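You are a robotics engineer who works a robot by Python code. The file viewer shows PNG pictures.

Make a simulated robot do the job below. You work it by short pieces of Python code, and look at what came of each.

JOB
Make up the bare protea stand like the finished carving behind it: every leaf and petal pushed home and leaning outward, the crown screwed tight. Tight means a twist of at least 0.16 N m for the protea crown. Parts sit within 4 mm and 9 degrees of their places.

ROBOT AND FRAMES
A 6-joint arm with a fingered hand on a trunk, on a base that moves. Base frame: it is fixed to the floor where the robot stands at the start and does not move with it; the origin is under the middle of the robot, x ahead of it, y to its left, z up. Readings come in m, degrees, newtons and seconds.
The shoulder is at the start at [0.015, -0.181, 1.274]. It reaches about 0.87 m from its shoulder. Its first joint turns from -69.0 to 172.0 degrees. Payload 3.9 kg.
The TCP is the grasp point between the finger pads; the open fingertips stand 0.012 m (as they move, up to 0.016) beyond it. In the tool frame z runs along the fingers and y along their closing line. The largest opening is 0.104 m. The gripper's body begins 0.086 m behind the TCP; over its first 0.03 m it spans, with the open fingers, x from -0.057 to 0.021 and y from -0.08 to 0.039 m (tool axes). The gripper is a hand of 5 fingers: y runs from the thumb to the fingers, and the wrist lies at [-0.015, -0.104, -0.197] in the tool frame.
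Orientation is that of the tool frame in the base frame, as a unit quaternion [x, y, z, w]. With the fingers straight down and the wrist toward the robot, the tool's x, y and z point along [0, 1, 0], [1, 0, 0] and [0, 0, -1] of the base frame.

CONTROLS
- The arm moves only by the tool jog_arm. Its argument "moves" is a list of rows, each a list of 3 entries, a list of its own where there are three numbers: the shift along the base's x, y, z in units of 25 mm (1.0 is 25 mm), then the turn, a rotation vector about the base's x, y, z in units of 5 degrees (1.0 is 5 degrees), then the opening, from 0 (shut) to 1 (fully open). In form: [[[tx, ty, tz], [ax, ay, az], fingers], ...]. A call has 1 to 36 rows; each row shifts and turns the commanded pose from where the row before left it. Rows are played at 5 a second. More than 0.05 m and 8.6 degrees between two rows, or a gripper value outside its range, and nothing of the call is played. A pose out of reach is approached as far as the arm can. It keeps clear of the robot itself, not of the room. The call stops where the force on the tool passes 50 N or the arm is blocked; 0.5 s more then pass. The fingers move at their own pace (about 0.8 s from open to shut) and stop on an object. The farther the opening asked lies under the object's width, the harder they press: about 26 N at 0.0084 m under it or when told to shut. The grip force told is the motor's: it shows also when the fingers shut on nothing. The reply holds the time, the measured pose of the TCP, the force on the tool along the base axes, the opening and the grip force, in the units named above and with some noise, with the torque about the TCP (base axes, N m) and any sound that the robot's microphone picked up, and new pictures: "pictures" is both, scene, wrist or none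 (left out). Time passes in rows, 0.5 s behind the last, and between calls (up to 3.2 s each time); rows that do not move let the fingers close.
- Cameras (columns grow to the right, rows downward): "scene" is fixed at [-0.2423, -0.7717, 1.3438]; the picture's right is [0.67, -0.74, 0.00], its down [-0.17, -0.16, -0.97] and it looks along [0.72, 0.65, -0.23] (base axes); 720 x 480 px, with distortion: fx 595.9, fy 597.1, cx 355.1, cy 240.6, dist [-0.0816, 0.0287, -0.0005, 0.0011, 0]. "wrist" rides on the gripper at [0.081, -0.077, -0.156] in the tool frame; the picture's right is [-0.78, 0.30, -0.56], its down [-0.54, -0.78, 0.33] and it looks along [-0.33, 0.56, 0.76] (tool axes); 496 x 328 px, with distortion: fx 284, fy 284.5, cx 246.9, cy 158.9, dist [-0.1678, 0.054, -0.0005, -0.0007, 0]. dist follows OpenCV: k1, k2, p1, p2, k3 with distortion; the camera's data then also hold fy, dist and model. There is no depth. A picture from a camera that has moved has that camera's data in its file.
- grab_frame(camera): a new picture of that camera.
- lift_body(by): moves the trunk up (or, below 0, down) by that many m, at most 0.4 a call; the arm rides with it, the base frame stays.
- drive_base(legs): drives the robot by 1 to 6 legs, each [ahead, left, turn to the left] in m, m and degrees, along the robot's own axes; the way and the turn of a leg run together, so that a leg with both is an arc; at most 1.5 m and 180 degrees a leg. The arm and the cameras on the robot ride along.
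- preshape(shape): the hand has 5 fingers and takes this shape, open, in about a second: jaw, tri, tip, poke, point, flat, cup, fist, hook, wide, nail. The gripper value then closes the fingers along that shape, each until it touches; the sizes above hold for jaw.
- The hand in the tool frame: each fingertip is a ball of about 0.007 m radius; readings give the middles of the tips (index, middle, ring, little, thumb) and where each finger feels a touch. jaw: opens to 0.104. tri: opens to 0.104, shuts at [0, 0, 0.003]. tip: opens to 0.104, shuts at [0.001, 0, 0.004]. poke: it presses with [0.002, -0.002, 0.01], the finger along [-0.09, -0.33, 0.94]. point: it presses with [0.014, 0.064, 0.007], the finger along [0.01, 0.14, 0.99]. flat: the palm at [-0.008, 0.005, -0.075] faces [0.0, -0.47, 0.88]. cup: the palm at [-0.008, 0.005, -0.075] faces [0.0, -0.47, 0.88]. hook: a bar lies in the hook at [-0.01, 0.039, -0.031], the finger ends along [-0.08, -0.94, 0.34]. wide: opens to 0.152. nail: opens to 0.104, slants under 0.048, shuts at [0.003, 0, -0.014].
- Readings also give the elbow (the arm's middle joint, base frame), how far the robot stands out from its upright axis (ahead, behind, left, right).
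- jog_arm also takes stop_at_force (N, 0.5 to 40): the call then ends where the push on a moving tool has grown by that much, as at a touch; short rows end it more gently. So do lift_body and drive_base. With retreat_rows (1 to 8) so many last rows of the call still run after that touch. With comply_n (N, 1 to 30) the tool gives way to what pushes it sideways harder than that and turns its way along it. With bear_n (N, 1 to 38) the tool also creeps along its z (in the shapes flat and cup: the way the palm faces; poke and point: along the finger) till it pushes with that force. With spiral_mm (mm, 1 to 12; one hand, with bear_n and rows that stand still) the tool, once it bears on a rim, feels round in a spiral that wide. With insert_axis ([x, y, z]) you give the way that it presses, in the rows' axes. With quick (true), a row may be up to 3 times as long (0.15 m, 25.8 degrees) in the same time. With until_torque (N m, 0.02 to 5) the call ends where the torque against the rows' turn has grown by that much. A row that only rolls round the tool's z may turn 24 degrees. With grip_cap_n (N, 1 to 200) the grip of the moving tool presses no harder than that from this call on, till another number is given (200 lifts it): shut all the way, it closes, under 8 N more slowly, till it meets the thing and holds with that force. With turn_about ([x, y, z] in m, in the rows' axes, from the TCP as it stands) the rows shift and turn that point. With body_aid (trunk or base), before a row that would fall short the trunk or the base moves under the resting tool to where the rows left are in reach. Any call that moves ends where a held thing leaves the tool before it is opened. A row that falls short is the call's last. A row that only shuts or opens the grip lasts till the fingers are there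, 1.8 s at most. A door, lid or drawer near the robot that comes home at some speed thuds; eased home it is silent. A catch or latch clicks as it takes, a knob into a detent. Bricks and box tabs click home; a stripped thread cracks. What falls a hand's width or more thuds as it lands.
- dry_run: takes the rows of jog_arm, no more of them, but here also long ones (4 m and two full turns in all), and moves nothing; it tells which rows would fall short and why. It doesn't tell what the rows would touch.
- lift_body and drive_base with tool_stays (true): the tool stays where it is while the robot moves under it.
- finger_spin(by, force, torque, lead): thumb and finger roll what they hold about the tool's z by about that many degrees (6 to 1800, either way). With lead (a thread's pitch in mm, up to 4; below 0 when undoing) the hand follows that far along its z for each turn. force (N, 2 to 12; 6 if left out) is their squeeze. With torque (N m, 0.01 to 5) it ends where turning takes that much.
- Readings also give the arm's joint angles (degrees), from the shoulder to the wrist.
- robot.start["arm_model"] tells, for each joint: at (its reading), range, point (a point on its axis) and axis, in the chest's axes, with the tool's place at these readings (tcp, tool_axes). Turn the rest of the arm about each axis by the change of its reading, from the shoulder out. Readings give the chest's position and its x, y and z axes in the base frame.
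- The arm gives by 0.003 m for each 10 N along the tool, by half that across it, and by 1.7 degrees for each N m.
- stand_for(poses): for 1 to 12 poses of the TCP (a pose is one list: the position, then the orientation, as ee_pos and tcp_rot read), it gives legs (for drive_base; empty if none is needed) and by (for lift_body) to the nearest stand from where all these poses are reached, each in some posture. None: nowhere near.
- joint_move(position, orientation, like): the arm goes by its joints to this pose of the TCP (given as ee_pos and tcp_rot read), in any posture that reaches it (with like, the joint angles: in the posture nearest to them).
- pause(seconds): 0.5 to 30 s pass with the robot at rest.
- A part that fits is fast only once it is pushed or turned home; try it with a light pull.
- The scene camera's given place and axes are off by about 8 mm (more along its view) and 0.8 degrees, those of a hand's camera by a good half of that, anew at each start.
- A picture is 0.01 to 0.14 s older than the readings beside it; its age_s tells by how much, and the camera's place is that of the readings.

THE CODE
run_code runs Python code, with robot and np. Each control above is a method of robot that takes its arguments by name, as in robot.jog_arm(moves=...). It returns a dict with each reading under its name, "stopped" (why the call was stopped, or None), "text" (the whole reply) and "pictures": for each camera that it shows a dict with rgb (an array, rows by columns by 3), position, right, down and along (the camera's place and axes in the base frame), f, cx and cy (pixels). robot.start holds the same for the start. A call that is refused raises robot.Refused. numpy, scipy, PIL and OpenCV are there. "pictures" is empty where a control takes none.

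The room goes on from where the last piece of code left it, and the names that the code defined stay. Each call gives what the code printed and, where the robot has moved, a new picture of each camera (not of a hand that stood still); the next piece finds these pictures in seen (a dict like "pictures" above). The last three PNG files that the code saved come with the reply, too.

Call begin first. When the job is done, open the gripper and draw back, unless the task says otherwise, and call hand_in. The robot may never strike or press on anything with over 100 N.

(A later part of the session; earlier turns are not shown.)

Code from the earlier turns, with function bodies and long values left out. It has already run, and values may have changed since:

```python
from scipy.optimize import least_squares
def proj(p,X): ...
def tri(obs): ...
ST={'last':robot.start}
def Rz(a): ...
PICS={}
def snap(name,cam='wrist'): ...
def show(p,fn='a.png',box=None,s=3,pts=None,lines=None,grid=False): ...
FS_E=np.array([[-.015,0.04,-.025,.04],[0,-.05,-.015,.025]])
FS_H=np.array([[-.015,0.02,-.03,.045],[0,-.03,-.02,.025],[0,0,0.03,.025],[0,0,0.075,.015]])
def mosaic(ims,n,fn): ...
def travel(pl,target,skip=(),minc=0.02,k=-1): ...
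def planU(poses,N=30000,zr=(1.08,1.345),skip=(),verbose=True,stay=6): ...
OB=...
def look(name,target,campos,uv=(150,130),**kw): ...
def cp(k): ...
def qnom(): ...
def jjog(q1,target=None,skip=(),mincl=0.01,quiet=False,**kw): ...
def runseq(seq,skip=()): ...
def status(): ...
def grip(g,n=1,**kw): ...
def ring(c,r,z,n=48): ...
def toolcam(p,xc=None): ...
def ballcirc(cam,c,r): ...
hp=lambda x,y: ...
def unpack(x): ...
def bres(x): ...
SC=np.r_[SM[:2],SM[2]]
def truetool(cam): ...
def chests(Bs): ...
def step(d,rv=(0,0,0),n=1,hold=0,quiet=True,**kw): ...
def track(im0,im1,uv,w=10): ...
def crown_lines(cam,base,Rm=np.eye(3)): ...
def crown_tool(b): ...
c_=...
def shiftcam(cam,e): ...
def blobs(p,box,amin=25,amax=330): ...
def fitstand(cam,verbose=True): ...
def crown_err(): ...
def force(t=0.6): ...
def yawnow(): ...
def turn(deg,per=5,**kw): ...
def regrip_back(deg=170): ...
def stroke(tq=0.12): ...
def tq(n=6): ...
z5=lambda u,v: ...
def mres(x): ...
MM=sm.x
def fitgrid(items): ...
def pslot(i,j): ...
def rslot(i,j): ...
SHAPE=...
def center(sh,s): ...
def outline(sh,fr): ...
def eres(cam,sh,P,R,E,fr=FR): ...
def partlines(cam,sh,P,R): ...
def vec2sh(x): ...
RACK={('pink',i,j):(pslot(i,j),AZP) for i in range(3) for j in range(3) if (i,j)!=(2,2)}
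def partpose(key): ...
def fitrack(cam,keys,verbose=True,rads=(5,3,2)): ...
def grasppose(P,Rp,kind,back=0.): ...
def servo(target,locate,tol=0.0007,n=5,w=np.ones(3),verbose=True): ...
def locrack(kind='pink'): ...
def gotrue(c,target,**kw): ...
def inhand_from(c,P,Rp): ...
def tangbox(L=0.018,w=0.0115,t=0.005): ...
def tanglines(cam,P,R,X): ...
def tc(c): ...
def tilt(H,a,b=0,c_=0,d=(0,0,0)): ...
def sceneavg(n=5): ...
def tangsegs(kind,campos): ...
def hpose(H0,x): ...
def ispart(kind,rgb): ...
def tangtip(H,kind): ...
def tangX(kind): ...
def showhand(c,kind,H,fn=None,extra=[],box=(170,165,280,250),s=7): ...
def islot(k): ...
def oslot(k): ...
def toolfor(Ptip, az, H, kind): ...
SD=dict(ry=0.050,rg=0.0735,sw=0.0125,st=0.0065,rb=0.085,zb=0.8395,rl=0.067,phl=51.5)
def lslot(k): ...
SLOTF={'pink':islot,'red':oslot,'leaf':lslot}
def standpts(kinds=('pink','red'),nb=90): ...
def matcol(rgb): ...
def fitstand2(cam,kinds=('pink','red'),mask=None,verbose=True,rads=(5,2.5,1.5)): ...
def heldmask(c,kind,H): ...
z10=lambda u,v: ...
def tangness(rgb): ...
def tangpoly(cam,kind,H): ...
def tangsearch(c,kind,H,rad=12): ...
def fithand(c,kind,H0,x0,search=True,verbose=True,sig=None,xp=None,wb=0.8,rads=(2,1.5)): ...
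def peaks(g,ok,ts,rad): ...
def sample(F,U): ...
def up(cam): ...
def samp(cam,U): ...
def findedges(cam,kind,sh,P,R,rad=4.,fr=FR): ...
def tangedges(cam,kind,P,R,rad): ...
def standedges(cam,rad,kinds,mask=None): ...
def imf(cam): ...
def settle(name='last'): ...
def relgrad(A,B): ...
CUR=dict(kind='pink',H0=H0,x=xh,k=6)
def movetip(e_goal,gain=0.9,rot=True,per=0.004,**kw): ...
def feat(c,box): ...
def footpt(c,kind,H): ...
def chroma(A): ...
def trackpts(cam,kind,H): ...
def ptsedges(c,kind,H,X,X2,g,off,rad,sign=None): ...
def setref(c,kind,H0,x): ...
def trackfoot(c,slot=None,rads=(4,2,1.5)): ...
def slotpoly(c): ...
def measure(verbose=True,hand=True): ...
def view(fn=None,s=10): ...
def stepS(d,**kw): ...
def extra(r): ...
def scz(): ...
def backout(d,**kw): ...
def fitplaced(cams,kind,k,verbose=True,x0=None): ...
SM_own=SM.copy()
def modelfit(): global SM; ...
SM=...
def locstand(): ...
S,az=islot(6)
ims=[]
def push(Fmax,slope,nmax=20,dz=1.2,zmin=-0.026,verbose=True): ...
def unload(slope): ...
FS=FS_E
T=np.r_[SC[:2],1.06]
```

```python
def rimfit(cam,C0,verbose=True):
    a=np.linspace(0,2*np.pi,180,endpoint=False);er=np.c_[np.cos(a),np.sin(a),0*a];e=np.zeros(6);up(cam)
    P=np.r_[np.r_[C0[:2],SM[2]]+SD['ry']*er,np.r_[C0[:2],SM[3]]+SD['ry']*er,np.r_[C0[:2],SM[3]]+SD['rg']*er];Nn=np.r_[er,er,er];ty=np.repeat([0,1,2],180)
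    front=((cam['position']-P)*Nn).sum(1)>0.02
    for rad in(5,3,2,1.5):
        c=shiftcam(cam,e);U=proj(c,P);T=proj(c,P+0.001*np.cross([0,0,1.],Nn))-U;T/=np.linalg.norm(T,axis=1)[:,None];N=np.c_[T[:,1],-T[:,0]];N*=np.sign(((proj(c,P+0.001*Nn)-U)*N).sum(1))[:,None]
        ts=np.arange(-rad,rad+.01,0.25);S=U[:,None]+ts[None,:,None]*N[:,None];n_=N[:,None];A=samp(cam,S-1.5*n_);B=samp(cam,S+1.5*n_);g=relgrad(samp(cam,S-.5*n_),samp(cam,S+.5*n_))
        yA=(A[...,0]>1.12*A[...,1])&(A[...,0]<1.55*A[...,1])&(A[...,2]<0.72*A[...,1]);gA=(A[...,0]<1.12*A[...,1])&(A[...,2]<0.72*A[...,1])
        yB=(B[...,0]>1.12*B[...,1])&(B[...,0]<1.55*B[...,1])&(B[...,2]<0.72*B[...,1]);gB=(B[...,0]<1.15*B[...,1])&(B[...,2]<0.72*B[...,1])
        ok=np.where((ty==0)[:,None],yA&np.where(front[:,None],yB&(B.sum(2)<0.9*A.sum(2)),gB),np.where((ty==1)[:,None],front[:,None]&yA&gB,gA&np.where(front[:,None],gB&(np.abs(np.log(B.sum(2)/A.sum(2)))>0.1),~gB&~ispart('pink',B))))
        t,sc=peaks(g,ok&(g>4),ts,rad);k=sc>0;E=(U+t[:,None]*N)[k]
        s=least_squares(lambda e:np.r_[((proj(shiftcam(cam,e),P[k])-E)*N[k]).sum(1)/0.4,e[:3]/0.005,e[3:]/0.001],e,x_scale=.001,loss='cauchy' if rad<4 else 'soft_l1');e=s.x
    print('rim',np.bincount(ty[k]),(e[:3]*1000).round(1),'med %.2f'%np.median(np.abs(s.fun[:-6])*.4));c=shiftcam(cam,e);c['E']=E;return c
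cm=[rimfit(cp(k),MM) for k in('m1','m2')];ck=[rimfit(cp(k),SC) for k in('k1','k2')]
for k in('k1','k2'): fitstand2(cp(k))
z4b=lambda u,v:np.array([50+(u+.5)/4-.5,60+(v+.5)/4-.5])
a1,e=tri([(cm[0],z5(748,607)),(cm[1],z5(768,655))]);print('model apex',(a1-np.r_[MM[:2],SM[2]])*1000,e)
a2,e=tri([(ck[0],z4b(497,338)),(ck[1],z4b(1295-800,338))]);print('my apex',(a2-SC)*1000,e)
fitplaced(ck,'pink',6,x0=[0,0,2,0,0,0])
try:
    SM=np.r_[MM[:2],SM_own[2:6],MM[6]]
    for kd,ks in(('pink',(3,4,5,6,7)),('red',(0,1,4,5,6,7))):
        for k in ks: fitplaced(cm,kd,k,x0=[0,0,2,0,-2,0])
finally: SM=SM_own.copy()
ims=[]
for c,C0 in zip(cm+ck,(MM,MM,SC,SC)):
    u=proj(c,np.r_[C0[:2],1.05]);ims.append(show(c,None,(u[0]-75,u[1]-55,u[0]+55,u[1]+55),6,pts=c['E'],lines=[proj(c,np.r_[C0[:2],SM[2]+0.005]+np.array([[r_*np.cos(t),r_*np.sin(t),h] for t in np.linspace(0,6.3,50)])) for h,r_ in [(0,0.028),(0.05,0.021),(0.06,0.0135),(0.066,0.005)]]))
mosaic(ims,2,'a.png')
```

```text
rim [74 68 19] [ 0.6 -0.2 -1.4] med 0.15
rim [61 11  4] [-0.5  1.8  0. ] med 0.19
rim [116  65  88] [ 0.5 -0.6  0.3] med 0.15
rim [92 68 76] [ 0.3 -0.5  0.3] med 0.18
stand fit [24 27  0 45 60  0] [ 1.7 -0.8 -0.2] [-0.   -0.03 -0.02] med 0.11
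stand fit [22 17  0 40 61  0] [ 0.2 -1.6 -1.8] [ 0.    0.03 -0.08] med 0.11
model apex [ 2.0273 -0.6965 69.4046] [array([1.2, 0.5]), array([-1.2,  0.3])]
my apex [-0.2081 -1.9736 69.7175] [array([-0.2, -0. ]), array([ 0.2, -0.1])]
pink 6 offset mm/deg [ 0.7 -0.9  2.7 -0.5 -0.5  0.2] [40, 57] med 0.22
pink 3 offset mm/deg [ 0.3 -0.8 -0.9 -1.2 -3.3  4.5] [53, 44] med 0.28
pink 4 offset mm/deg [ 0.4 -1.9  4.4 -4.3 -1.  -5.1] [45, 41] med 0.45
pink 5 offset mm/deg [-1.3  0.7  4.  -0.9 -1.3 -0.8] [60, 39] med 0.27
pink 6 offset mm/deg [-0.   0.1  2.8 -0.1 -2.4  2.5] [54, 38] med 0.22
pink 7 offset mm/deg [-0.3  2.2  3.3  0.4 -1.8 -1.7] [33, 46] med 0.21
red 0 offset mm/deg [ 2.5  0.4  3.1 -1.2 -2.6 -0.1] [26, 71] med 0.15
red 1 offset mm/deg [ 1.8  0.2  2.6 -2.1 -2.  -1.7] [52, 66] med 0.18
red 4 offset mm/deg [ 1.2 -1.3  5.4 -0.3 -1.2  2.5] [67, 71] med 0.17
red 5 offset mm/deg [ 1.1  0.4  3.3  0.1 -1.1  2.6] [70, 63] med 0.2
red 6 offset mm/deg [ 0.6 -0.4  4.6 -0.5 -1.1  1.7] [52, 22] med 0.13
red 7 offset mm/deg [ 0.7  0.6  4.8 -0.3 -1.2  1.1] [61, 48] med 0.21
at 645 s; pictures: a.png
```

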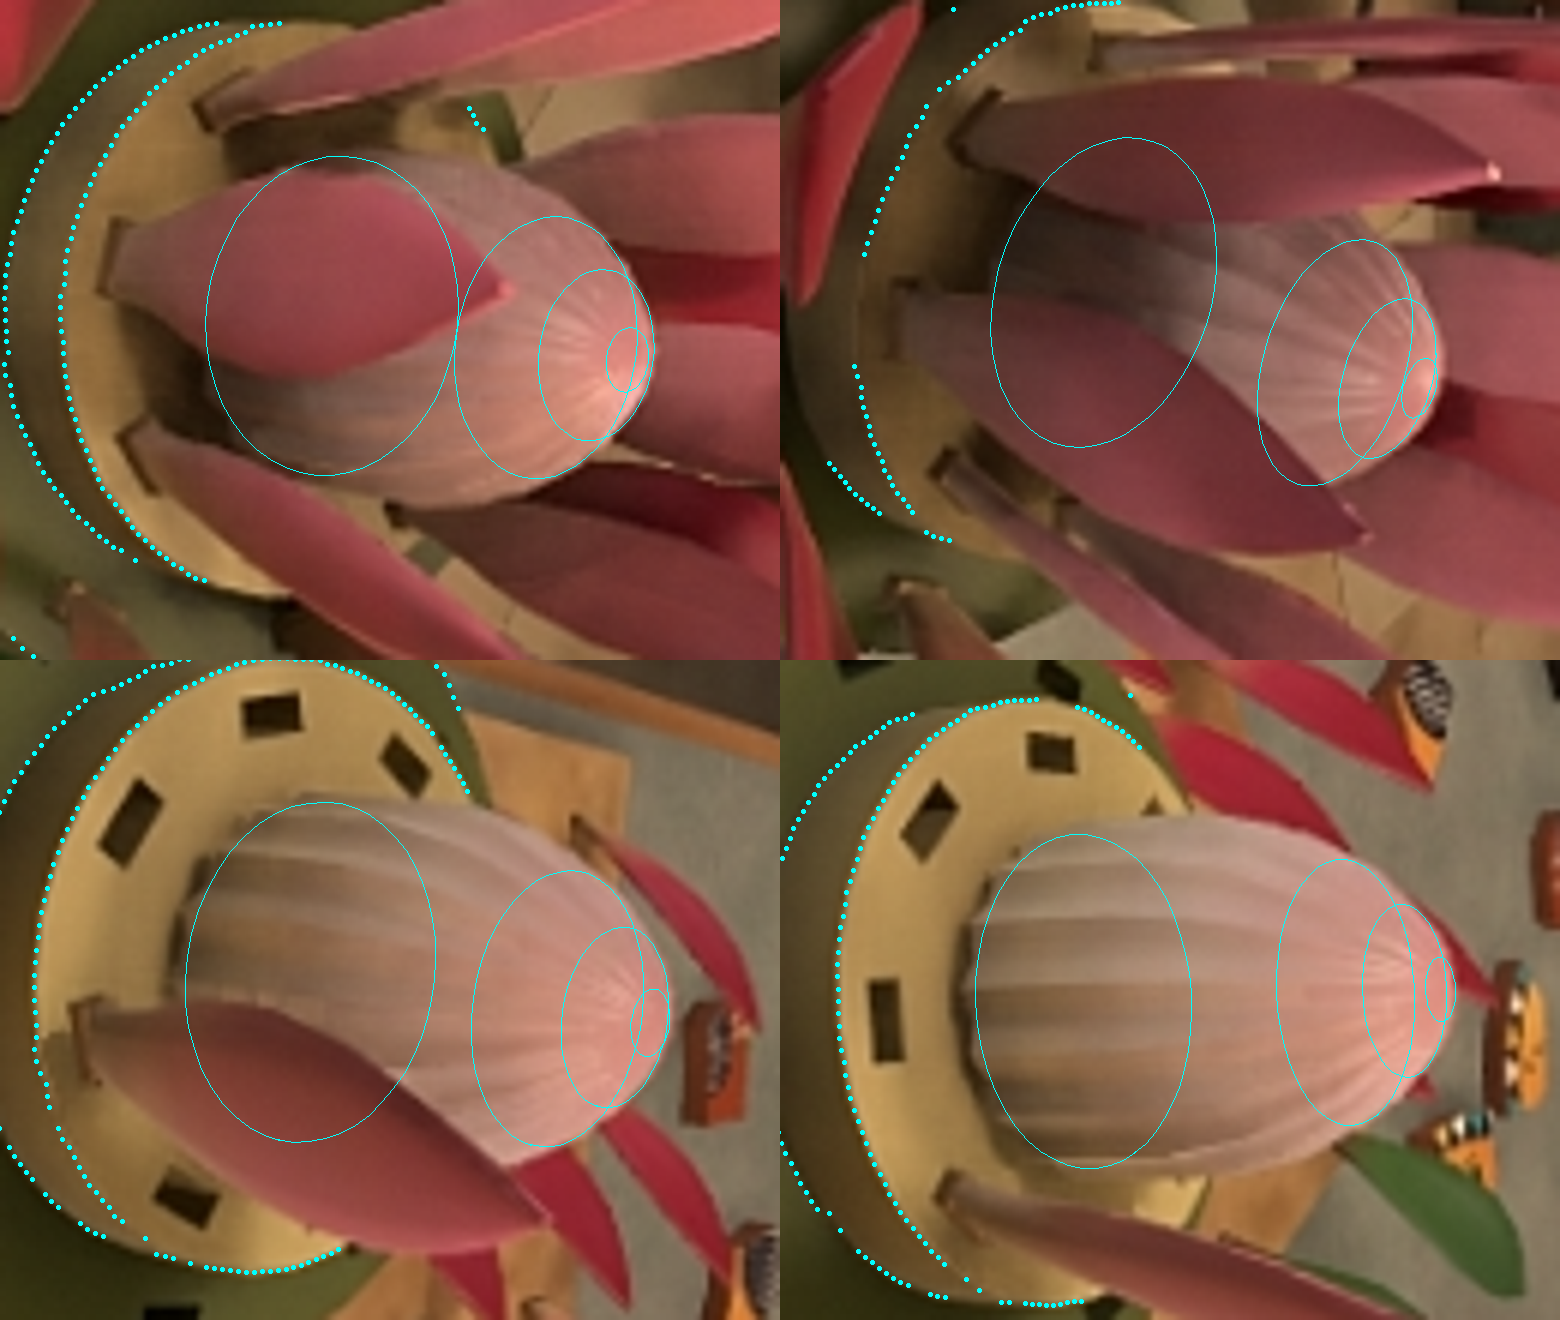

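```python
import inspect, time
RACK.pop(('pink',0,2),None)
status()
```

```text
base [-0.1228  0.1563 35.7   ] chest z 1.327 ypr [35.6  0.2  0.2] arm clear 0.128 hand 0.035 q [-41.5 121.7   0.   86.3  34.5  42.7  11. ] tcp [0.5681 0.1607 1.1681] [ 0.001 -0.07 ]
at 645 s; pictures: none, as the robot has not moved
```

```python
from PIL import Image
a=snap('now_s','scene');b=snap('now_w')
Image.fromarray(a['rgb']).resize((1440,960),Image.LANCZOS).save('a.png');Image.fromarray(b['rgb']).resize((992,656),Image.LANCZOS).save('b.png')
```

```text
at 645 s; pictures: a.png, b.png
```

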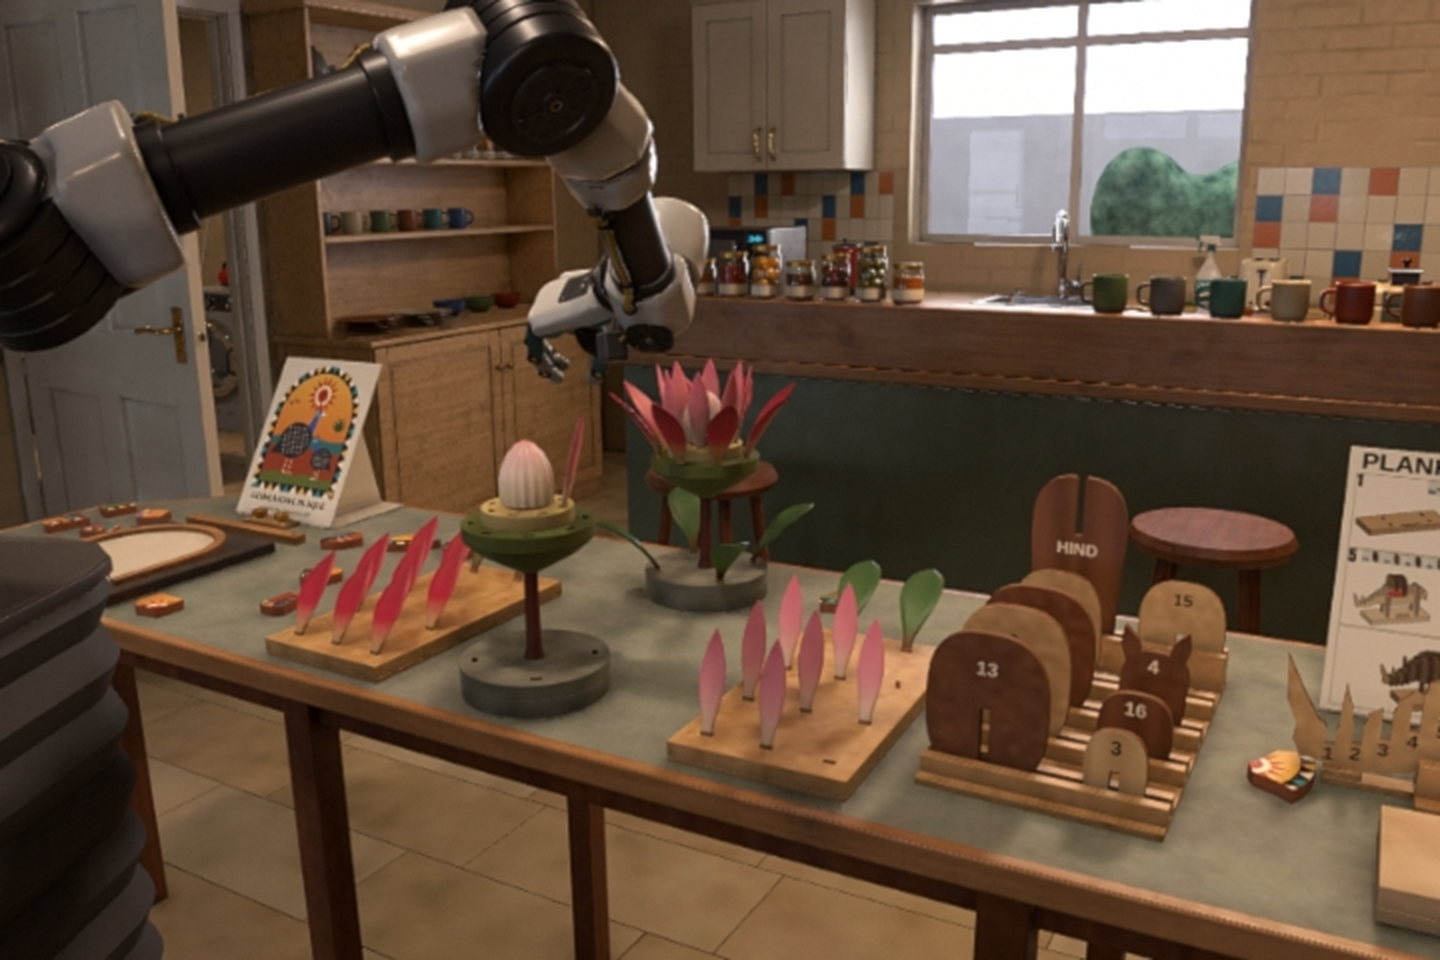

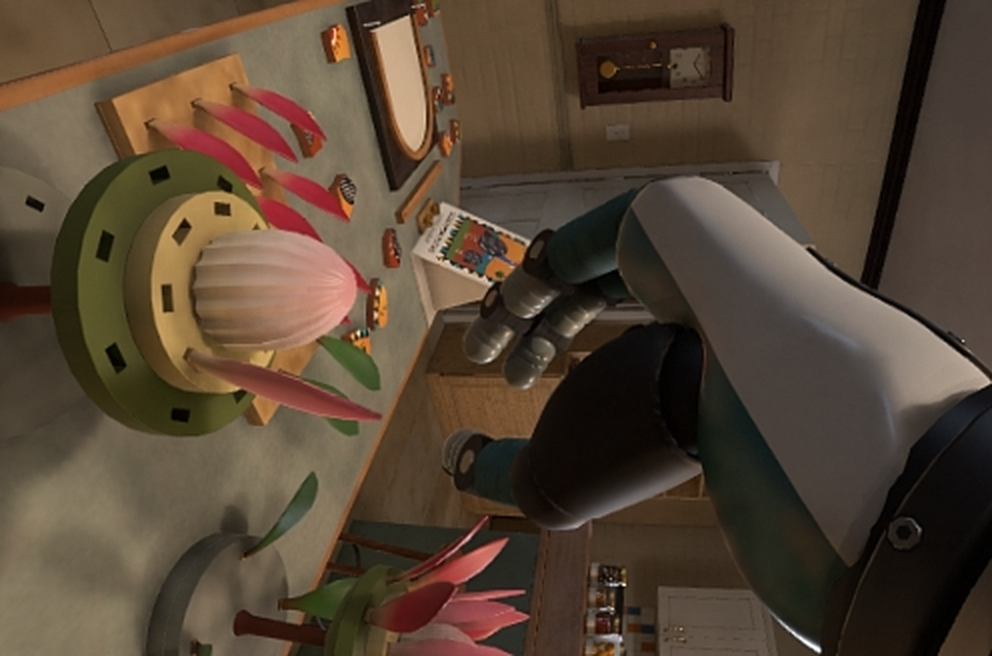

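```python
def pick1(key,back=0.10):
    global FS
    FS=FS_E;kind=key[0];P,Rp=partpose(key);g=grasppose(P,Rp,kind);pre=grasppose(P,Rp,kind,back);upp=(g[0]+[0,0,0.06],g[1]);upp2=(g[0]+[0,0,0.13],g[1])
    pl=planU([g,upp,upp2,pre],skip=('pink','red','table'));assert pl is not None
    travel(pl,pre);grip(0.3,2)
    c=servo(pre,lambda:locrack(kind),tol=0.002,n=2)
    L=[]
    for k in RACK:
        if k[0]==kind: L+=partlines(c,SHAPE[kind],*partpose(k))
    show(c,'a.png',(0,0,496,328),2,lines=L);return c
key=('pink',1,2);c=pick1(key);status();print(ST['last']['text'])
```

```text
sc39 [ -19.  123.    0.   96.  -82.   39. -133.] [ 0.04 -0.14 40.84  1.12] m20 sv0.071 cl0.014
route clearance 0.049 [('lift', 1.33), ('xy', [0.04, -0.14]), ('turn', 40.84), ('lift', 1.12)]
  left over [-0.0008  0.0087  0.0004] 0.3
t664 p [ 0.7118 -0.1241  0.9834] F [0.2, 0.0, 0.0] T [0.0, 0.01, 0.05] gap 0.0232 gf 0.1 J [-12.2, 127.5, 0.0, 86.9, -64.9, 46.6, -149.2] 
rack fit [78, 78, 79, 83, 76, 77] [-1.2  0.2  0.9] [-0.01  0.05  0.03] rms 0.44
   err mm [ 0.6 -1.1  0.5] deg [-0.2 -0.4 -0. ]
base [ 0.0422 -0.1446 40.7   ] chest z 1.118 ypr [40.6  9.1 -0.7] arm clear 0.096 hand 0.023 q [ -12.1  127.4    0.    86.8  -64.9   46.6 -149.2] tcp [ 0.7118 -0.1246  0.983 ] [ 0.072 -0.381]
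time_s: 665.1
ee_pos: [0.7118, -0.1246, 0.983]
tcp_rot: [0.609, 0.788, -0.069, -0.056]
ft_force: [-0.3, -0.4, -0.5]
mean force: [-0.07, -0.23, 0.03]
torque: [0.04, 0.0, 0.01]
finger_gap: 0.0301
grasp_force: 0.1
shape: tri
fingertips: [[0.0096, 0.0235, 0.0049], [-0.0092, 0.0232, 0.0034], [-0.0246, -0.0068, -0.0559], [-0.0359, -0.0075, -0.0623], [0.0003, -0.0228, 0.003]]
joint angles: [-12.1, 127.4, 0.0, 86.8, -64.9, 46.6, -149.2]
elbow: [0.4459, -0.3848, 1.2862]
trunk travel left (down, up): [-0.217, 0.24]
robot x, y, heading: [0.0422, -0.1446, 40.7]
stands out: [0.577, 0.296, 0.293, 0.522]
chest position: [0.0515, -0.1199, 1.1179]
chest axes: [[0.7495, 0.6428, -0.1585], [-0.6525, 0.7577, -0.0123], [0.1122, 0.1126, 0.9873]]
at 665 s; pictures: scene, wrist, a.png
```

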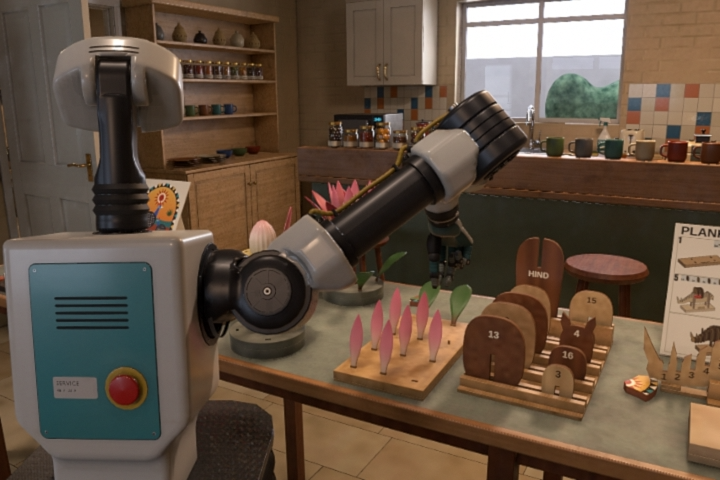

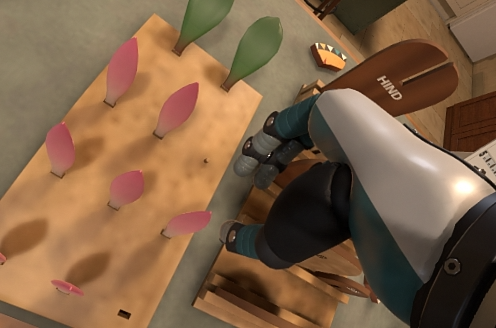

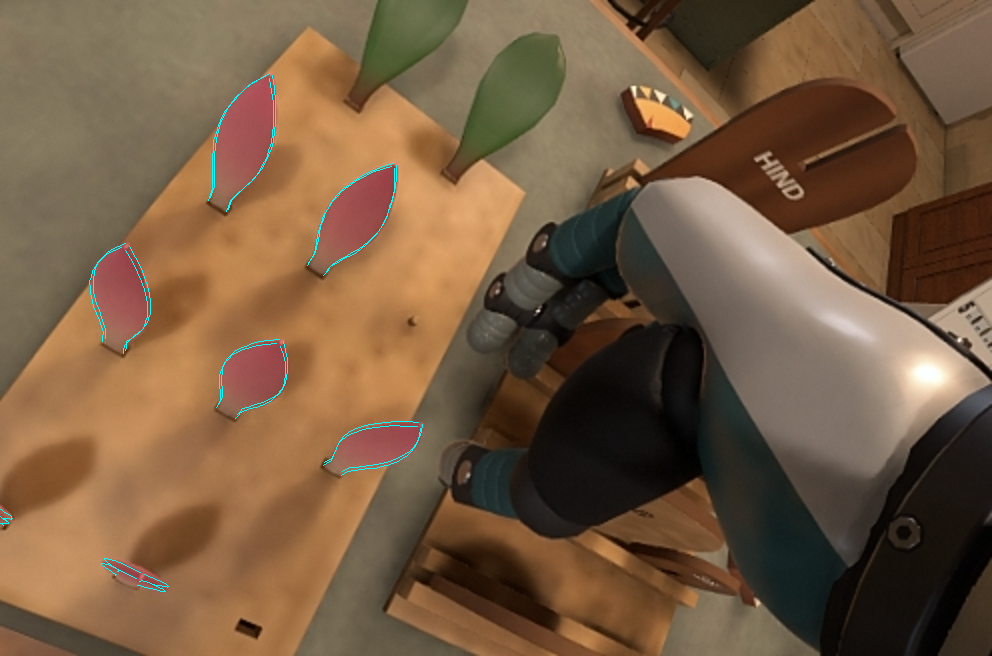

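```python
def pick2(key,cap=9):
    kind=key[0];P,Rp=partpose(key);g=grasppose(P,Rp,kind)
    c=locrack(kind);r=gotrue(c,grasppose(P,Rp,kind,0.055),stop_at_force=3);assert not r['stopped']
    c=servo(grasppose(P,Rp,kind,0.055),lambda:locrack(kind),tol=0.0015,n=2,verbose=False)
    r=gotrue(c,g,stop_at_force=3);assert not r['stopped'],r['text']
    c=servo(g,lambda:locrack(kind),w=np.array([.8,1,.5]),n=4)
    grip(0.1,2);r=grip(0,6,grip_cap_n=cap);c=locrack(kind)
    print('gap',r['finger_gap'],'gf',r['grasp_force'],'F',ST['last']['mean force'])
    H0=inhand_from(c,P,Rp);CUR.clear();CUR.update(kind=kind,H0=H0,x=np.zeros(6));print('H0',(H0[0]*1000).round(1),'tip',(tangtip(H0,kind)*1000).round(1))
    showhand(c,kind,H0,'a.png');return c
def pick3(key,h=0.10):
    global FS
    kind=key[0]
    r=step([0,0,0.028],n=7,stop_at_force=5);print('lift',r['stopped'],r['ft_force'],extra(r));assert not r['stopped']
    RACK.pop(key);FS=FS_H
    r=step([0,0,h],n=5);c=settle('held');x=fithand(c,kind,CUR['H0'],CUR['x'],wb=2.5);CUR['x']=x
    showhand(c,kind,hpose(CUR['H0'],x),'b.png');return c
c=pick2(key)
```

```text
rack fit [77, 77, 83, 84, 77, 79] [-1.3  0.2  0.8] [-0.01  0.04  0.03] rms 0.44
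rack fit [71, 72, 83, 78, 66, 78] [-0.8  0.7  0.7] [0.04 0.03 0.11] rms 0.48
rack fit [73, 70, 67, 68, 28, 70] [-0.9  1.9  0.6] [-0.01 -0.01  0.15] rms 0.60
   err mm [ 1.3  0.6 -1. ] deg [-0.1  0.4 -0.1]
rack fit [68, 71, 63, 63, 28, 74] [-1.8 -0.   0.9] [ 0.01 -0.    0.12] rms 0.60
   err mm [ 0.2 -0.5 -0.2] deg [-0.1  0.3 -0.1]
rack fit [66, 72, 60, 30, 28, 73] [-1.7 -0.2  0.8] [0.09 0.03 0.13] rms 0.60
gap 0.0013 gf 8.8 F [0.17, 0.16, -0.06]
H0 [-0.6 -5.4 60.3] tip [-0.6 -2.3 78.6]
at 677 s; pictures: scene, wrist, a.png
```

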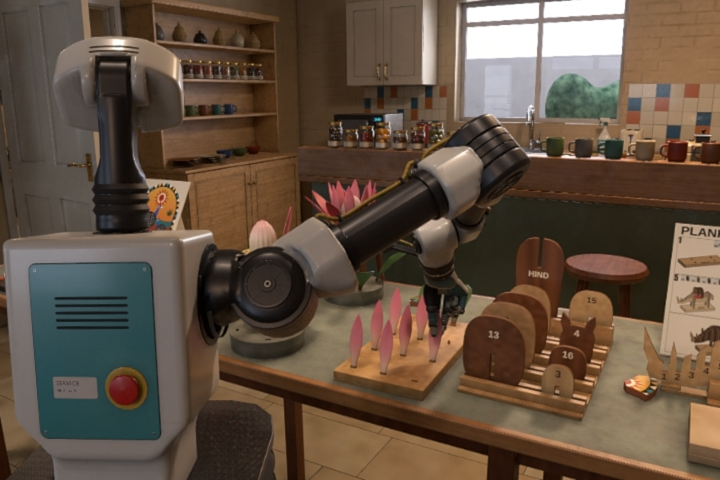

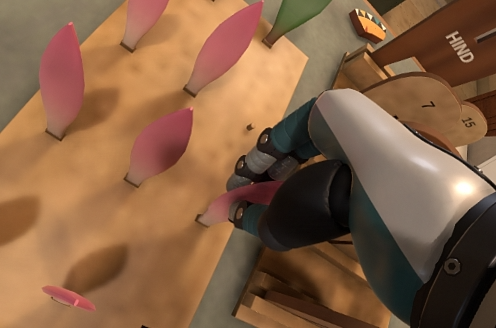

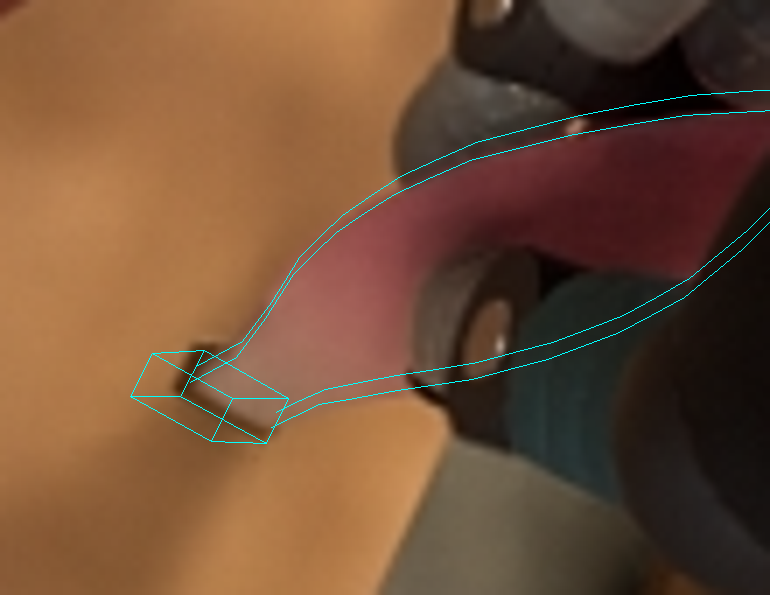

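```python
def place1(k,hov=0.05,high=0.135,skip=('stand','crown')):
    kind=CUR['kind'];CUR['k']=k;S,az=SLOTF[kind](k);H=hpose(CUR['H0'],CUR['x'])
    poses=[toolfor(S+[0,0,z],az,H,kind) for z in(-0.017,0.0,hov,high)]
    pl=planU(poses,skip=skip);assert pl is not None
    travel(pl,poses[-1]);return pl
c=pick3(key)
pl=place1(7)
c=settle('high');x=fithand(c,'pink',CUR['H0'],CUR['x'],wb=2.5);showhand(c,'pink',hpose(CUR['H0'],x),'a.png');status()
```

```text
lift None [0.6, -0.6, 0.2] []
hand fit [-0.5 -0.4 -0.3 -0.4 -0.2  0.2] q 0.60 tang 17/17 blade 19/50 tip [-1.6 -1.8 78.7]
  sc48 [-22. 118.   0.  88. -89.  71. -75.] [ 0.02 -0.09 80.21  1.29] m21 sv0.071 cl0.200
route clearance 0.046 [('lift', 1.29), ('xy', [0.02, -0.09]), ('turn', 80.21), ('lift', 1.29)]
  left over [ 0.0017 -0.0004 -0.0017] 0.4
t691 p [0.6062 0.2145 1.2254] F [0.9, -0.1, -0.7] T [-0.02, 0.04, 0.01] gap 0.0016 gf 8.9 J [-8.2, 123.3, 0.0, 79.7, -81.8, 85.5, -90.0] 
hand fit [-0.3  1.9 -2.8 -0.6 -0.5  0.1] q 0.66 tang 16/17 blade 18/48 tip [ 1.2 -2.4 78.7]
base [ 0.0185 -0.0863 80.5   ] chest z 1.291 ypr [80.2  1.3 -0.7] arm clear 0.198 hand 0.010 q [ -8.2 123.3   0.   79.7 -81.8  85.5 -90. ] tcp [0.6061 0.2142 1.2255] [ 0.051 -0.027]
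at 691 s; pictures: scene, wrist, b.png, a.png
```

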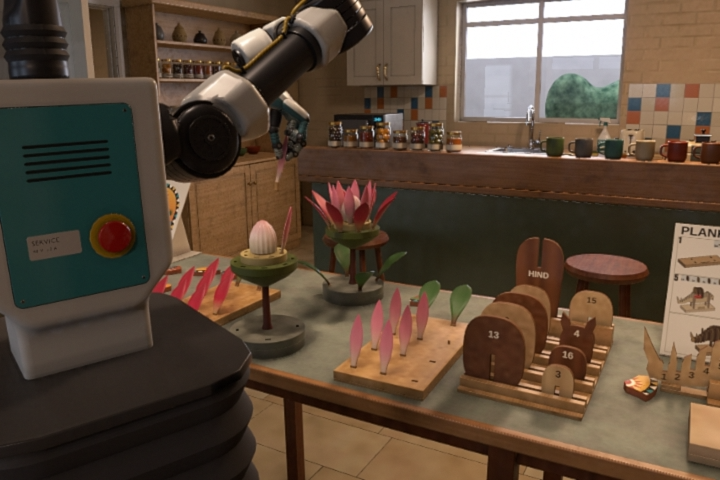

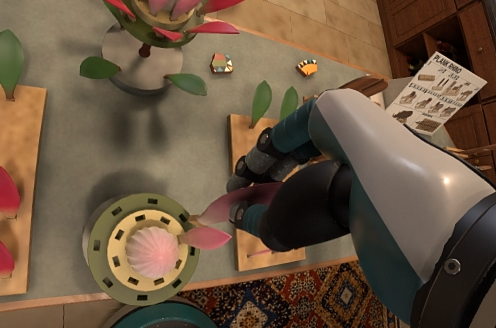

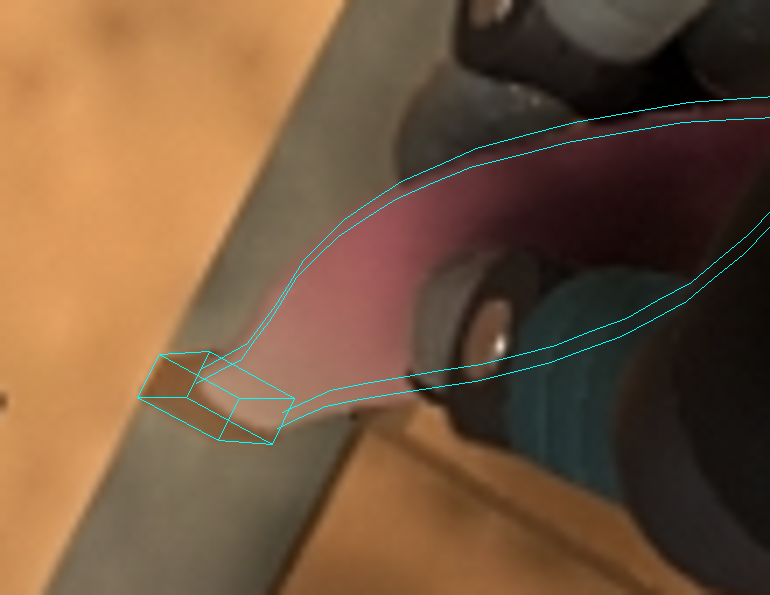

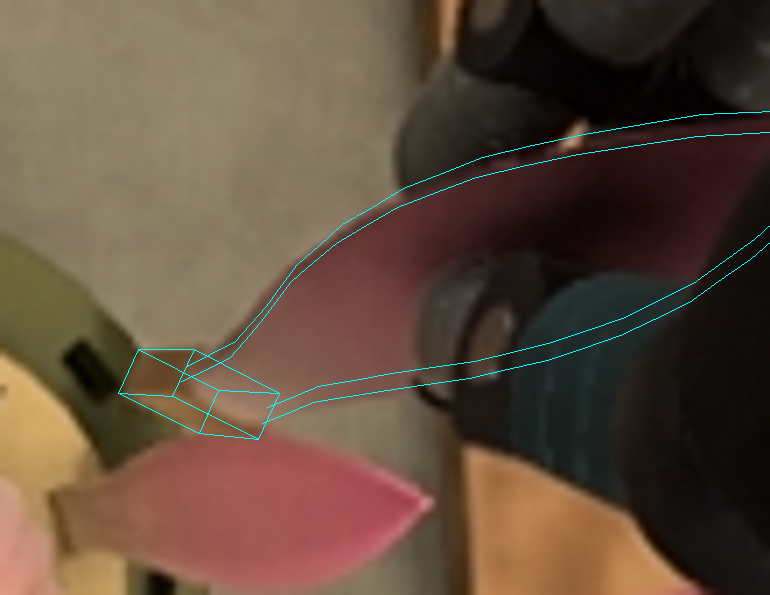

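```python
CUR['x']=x
def place2(hov=0.05):
    kind=CUR['kind'];S,az=SLOTF[kind](CUR['k'])
    c=fitstand2(settle(),('leaf',) if kind=='leaf' else('pink','red'),mask=heldmask(c_ if False else settle(),kind,hpose(CUR['H0'],CUR['x'])))
    r=gotrue(c,toolfor(S+[0,0,hov],az,hpose(CUR['H0'],CUR['x']),kind),stop_at_force=2.5);assert not r['stopped']
    c=settle('hov');x=fithand(c,kind,CUR['H0'],CUR['x'],wb=2.5);showhand(c,kind,hpose(CUR['H0'],x),'a.png');return c,x
c,x=place2()
```

```text
stand fit [64 75  0 74 76  0] [-2.3  1.2 -0.3] [0.04 0.01 0.03] med 0.11
hand fit [ 0.1  1.9 -0.  -0.6 -0.2  0.1] q 0.62 tang 14/16 blade 13/42 tip [ 1.2 -2.5 78.6]
at 696 s; pictures: scene, wrist, a.png
```

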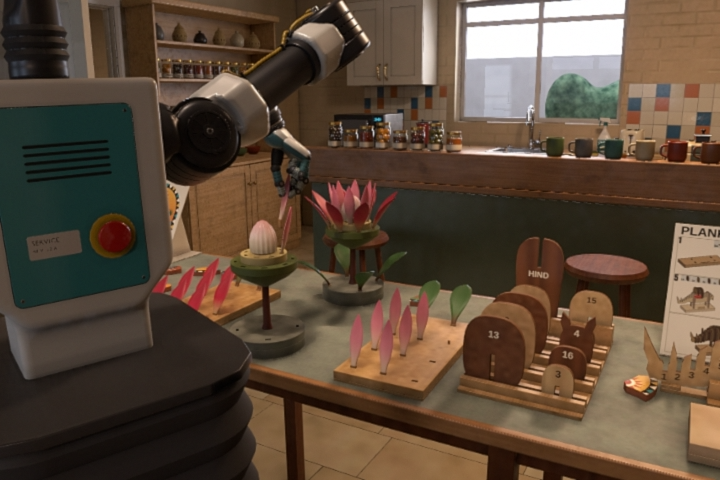

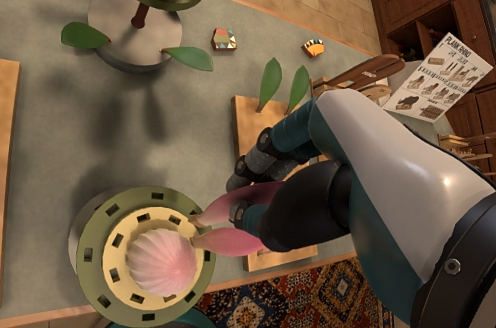

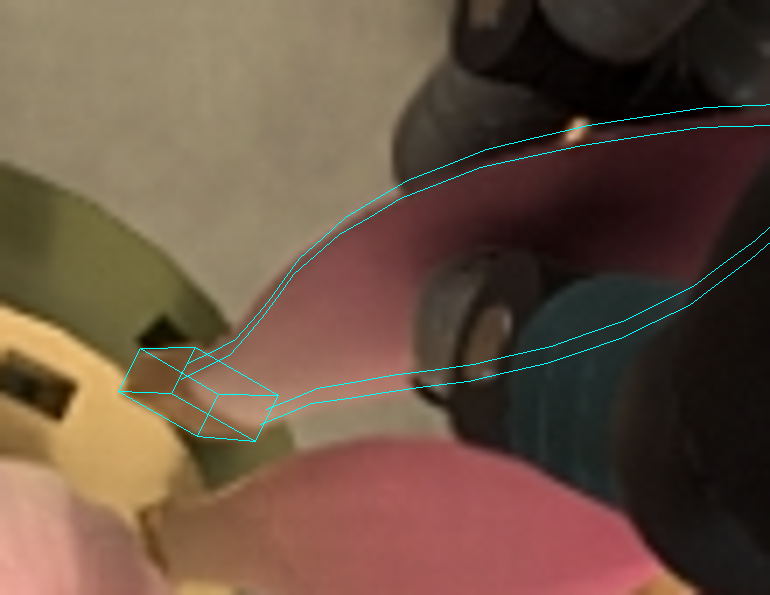

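```python
def approach(b=(0.0005,0.),zs=(0.022,0.009,0.003)):
    measure()
    for z in zs:
        r=movetip([b[0],b[1],z],stop_at_force=2.0);measure()
        if r['stopped']: print('stopped on the way',r['stopped']);return False
    for i in range(3):
        if np.abs(CUR['e'][:2]-b).max()<0.0004: break
        movetip([b[0],b[1],zs[-1]],rot=False);measure()
    return True
def enter(depth=6.5):
    d=CUR['e'][2]*1000+depth
    r=stepS([0,0,-d],stop_at_force=1.8);print('  enter:',r['stopped'],extra(r));measure(hand=False);return CUR['e'][2]<-0.0035
CUR['x']=x;setref(c,'pink',CUR['H0'],x)
if approach():
    view('a.png');print(enter());view('b.png')
```

```text
ref points [ 8 28 10 14]
 tip(r,t,z) [ 0.6 -1.4 51. ] rot [-0.5  0.5 -2.5] F [-0.1 -0.4  0.3] | foot [ 0. -0.] 0.97 [ 8 28 10 12] | stand (222, 243)
 tip(r,t,z) [ 3.3  0.8 20.7] rot [-0.8 -2.2 -0.4] F [ 0.2 -0.3 -0.2] | foot [ 0.2 -1.7] 0.72 [ 7 26  5  5] | stand (185, 205)
 tip(r,t,z) [2.4 0.1 9.1] rot [-0.4 -1.4 -4.5] F [0.1 0.1 0.1] | foot [-0.  -3.6] 0.72 [ 6 25  8  4] | stand (179, 206)
 tip(r,t,z) [-1.  -1.7  4.1] rot [-1.1  1.7  5. ] F [ 0.3  0.1 -0. ] | foot [ 1.5 -1. ] 0.65 [ 3 25  7  4] | stand (179, 212)
 tip(r,t,z) [-0.3  0.1  2.1] rot [-0.9  1.9  0.6] F [ 0.  -0.3  0.1] | foot [ 0.9 -1.3] 0.65 [ 3 25  8  3] | stand (177, 209)
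 tip(r,t,z) [ 1.2 -0.3  3.1] rot [-1.8  1.3  5.3] F [0.1 0.1 0.2] | foot [ 1.7 -0.6] 0.68 [ 2 26  8  5] | stand (180, 206)
 tip(r,t,z) [ 1.2 -0.5  3.1] rot [-2.1  1.1  5.2] F [ 0.2 -0.1  0.1] | foot [ 1.8 -0.5] 0.65 [ 2 26  8  3] | stand (179, 206)
  enter: None []
 tip(r,t,z) [ 0.6 -0.3 -7.5] rot [-2.1  1.1  5.2] F [-0.  -0.1 -0.2] | foot [0. 0.] 1.00 [ 2 26  8  3] | stand (161, 189)
True
at 708 s; pictures: scene, wrist, a.png, b.png
```

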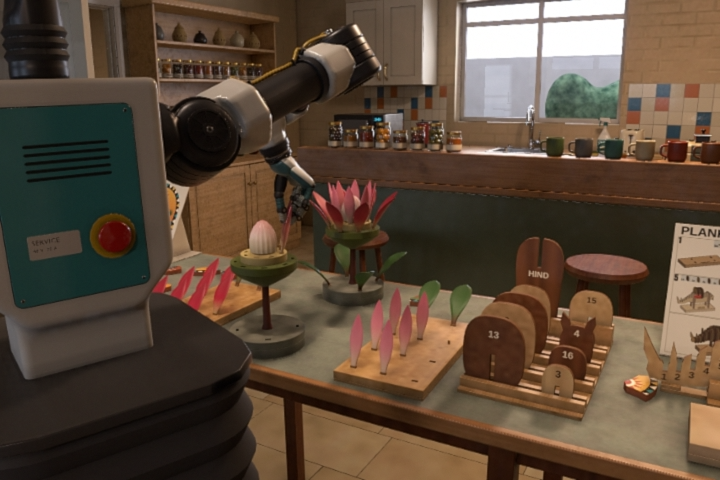

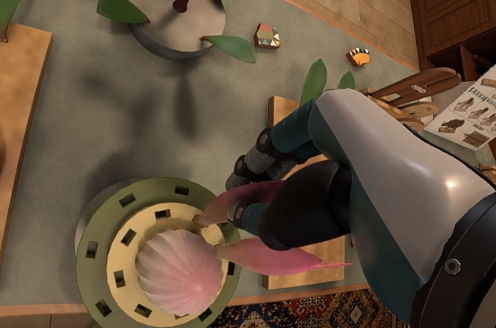

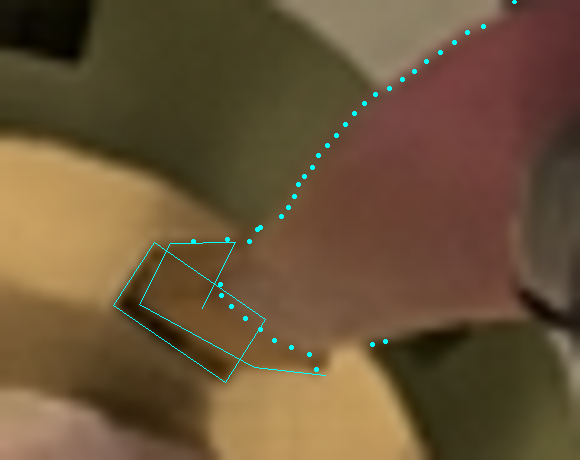

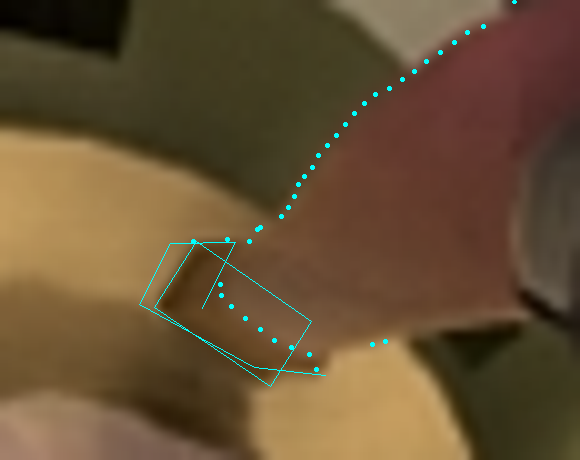

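```python
print(CUR['x'].round(1))
CUR['x'][2]=0;measure(hand=False)
push(7,0.22);view('a.png');print(ST['last']['finger_gap'])
```

```text
[-2.  -1.6  0.   1.5 -1.1  0.1]
 tip(r,t,z) [ 0.6 -0.3 -7.5] rot [-2.   1.1  5.2] F [ 0.1 -0.1  0.2] | foot [0. 0.] 1.00 [ 2 26  8  3] | stand (163, 191)
[[  0.7   0.2   0.3   0.5  -0.7  -0.5  -1.6  -1.6  -1.6  -1.6  -2.1  -3.2  -3.   -3.9  -3.7  -4.4  -4.4]
 [ -0.1  -0.7  -0.4  -0.5  -0.4  -0.7  -0.9  -0.7  -1.2  -1.1  -1.1  -0.4  -0.5  -0.5   0.1  -0.3   0. ]
 [ -8.5  -9.6  -9.9 -10.7 -12.7 -13.2 -14.9 -15.3 -15.9 -16.4 -16.7 -19.3 -19.6 -21.8 -22.3 -25.1 -25.6]
 [  0.   -0.2   0.1  -0.7  -0.9  -1.6   0.   -0.2   0.   -0.8   0.5   0.9   0.7   0.5   0.2  -0.4  -0.8]
 [ -0.5   0.1   0.4   0.1  -0.1  -0.4   0.   -0.4   0.1  -0.6  -0.1   0.4   0.6   0.6   0.2   0.8   0.8]
 [  0.   -0.4   1.7   2.6   1.5   3.2   1.    2.5   4.6   6.6   6.2   4.8   6.    4.4   6.4   4.5   7.1]]
0.0015
at 729 s; pictures: scene, wrist, a.png
```

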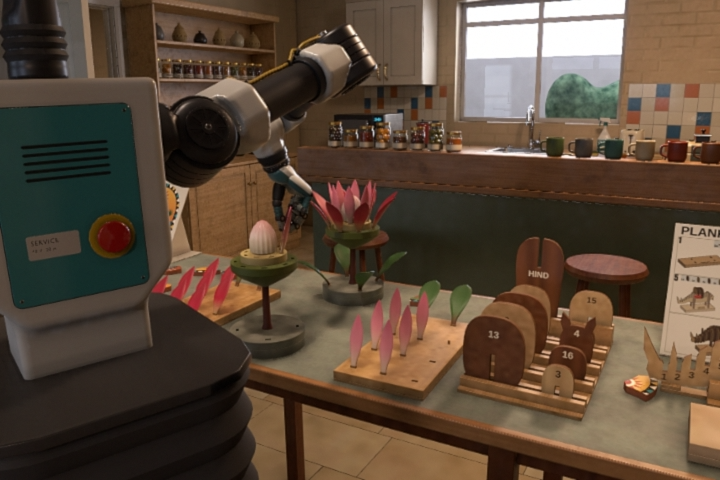

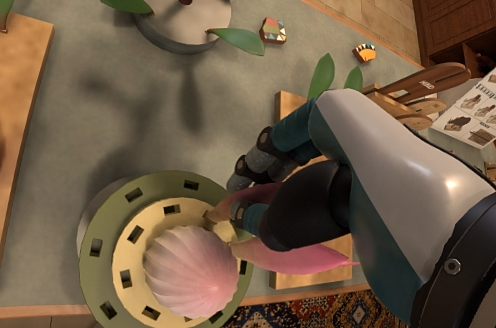

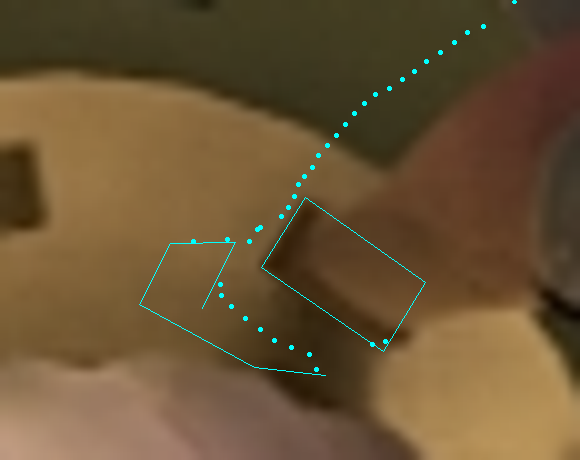

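```python
unload(0.22);grip(0.12,3);measure(hand=False)
e=CUR['e']*1000
stepS([-e[0]+0.3,-e[1],-16.0-e[2]],per=0.003);measure(hand=False)
grip(0,6,grip_cap_n=16);measure(hand=False);view('a.png')
push(11,0.22,zmin=-0.023);view('b.png')
unload(0.22);measure(hand=False)
log=[]
for i in range(7):
    stepS([CUR['f'][0]*0.2,CUR['f'][1]*0.2,1.0],stop_at_force=3);measure(hand=False,verbose=False);log.append(np.r_[CUR['e']*1000,CUR['f']])
    if CUR['f'][2]<-2.5: break
print(np.array(log).round(1).T);view('c.png')
```

```text
tip(r,t,z) [ -4.7  -0.6 -25.4] rot [-2.   1.1  5.2] F [-0.1  0.1  0.5] | foot [0. 0.] 1.00 [ 2 26  8  3] | stand (145, 172)
 tip(r,t,z) [ -0.7   0.8 -15.8] rot [-2.   1.1  5.2] F [0.1 0.1 0. ] | foot [0. 0.] 1.00 [ 2 26  8  3] | stand (150, 176)
 tip(r,t,z) [ -1.1   0.8 -16. ] rot [-2.   1.1  5.2] F [-2.1  0.5  0.3] | foot [0. 0.] 1.00 [ 2 26  8  3] | stand (155, 178)
[[ -1.1  -1.2  -1.1  -1.3  -1.4  -1.5  -1.5]
 [  1.    1.    1.    1.1   1.5   2.    2.2]
 [-16.4 -16.5 -17.  -17.  -17.1 -17.6 -18.7]
 [ -1.7  -1.    0.4   1.    1.6   1.8   1.6]
 [  0.2  -0.1   0.7   0.7   1.    1.1   0.7]
 [  2.    2.8   6.5   7.2   8.7  10.2  12.8]]
 tip(r,t,z) [ -2.1   0.6 -17.5] rot [-2.   1.1  5.2] F [0.5 0.6 0.9] | foot [0. 0.] 1.00 [ 2 26  8  3] | stand (154, 178)
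[[ -2.1  -2.1  -1.9  -2.6  -3.   -2.6  -1.7]
 [  0.7   0.5   1.2   1.9   2.6   2.6   2.3]
 [-17.5 -16.6 -15.4 -14.4 -12.8 -11.6 -10.8]
 [  0.   -0.1   0.1   0.    0.4   0.4   0. ]
 [  1.1   0.4   0.6   0.6   0.2   0.2   0.5]
 [  1.5  -0.1  -0.   -0.1  -0.2  -0.2  -0.2]]
at 758 s; pictures: scene, wrist, a.png, b.png, c.png
```

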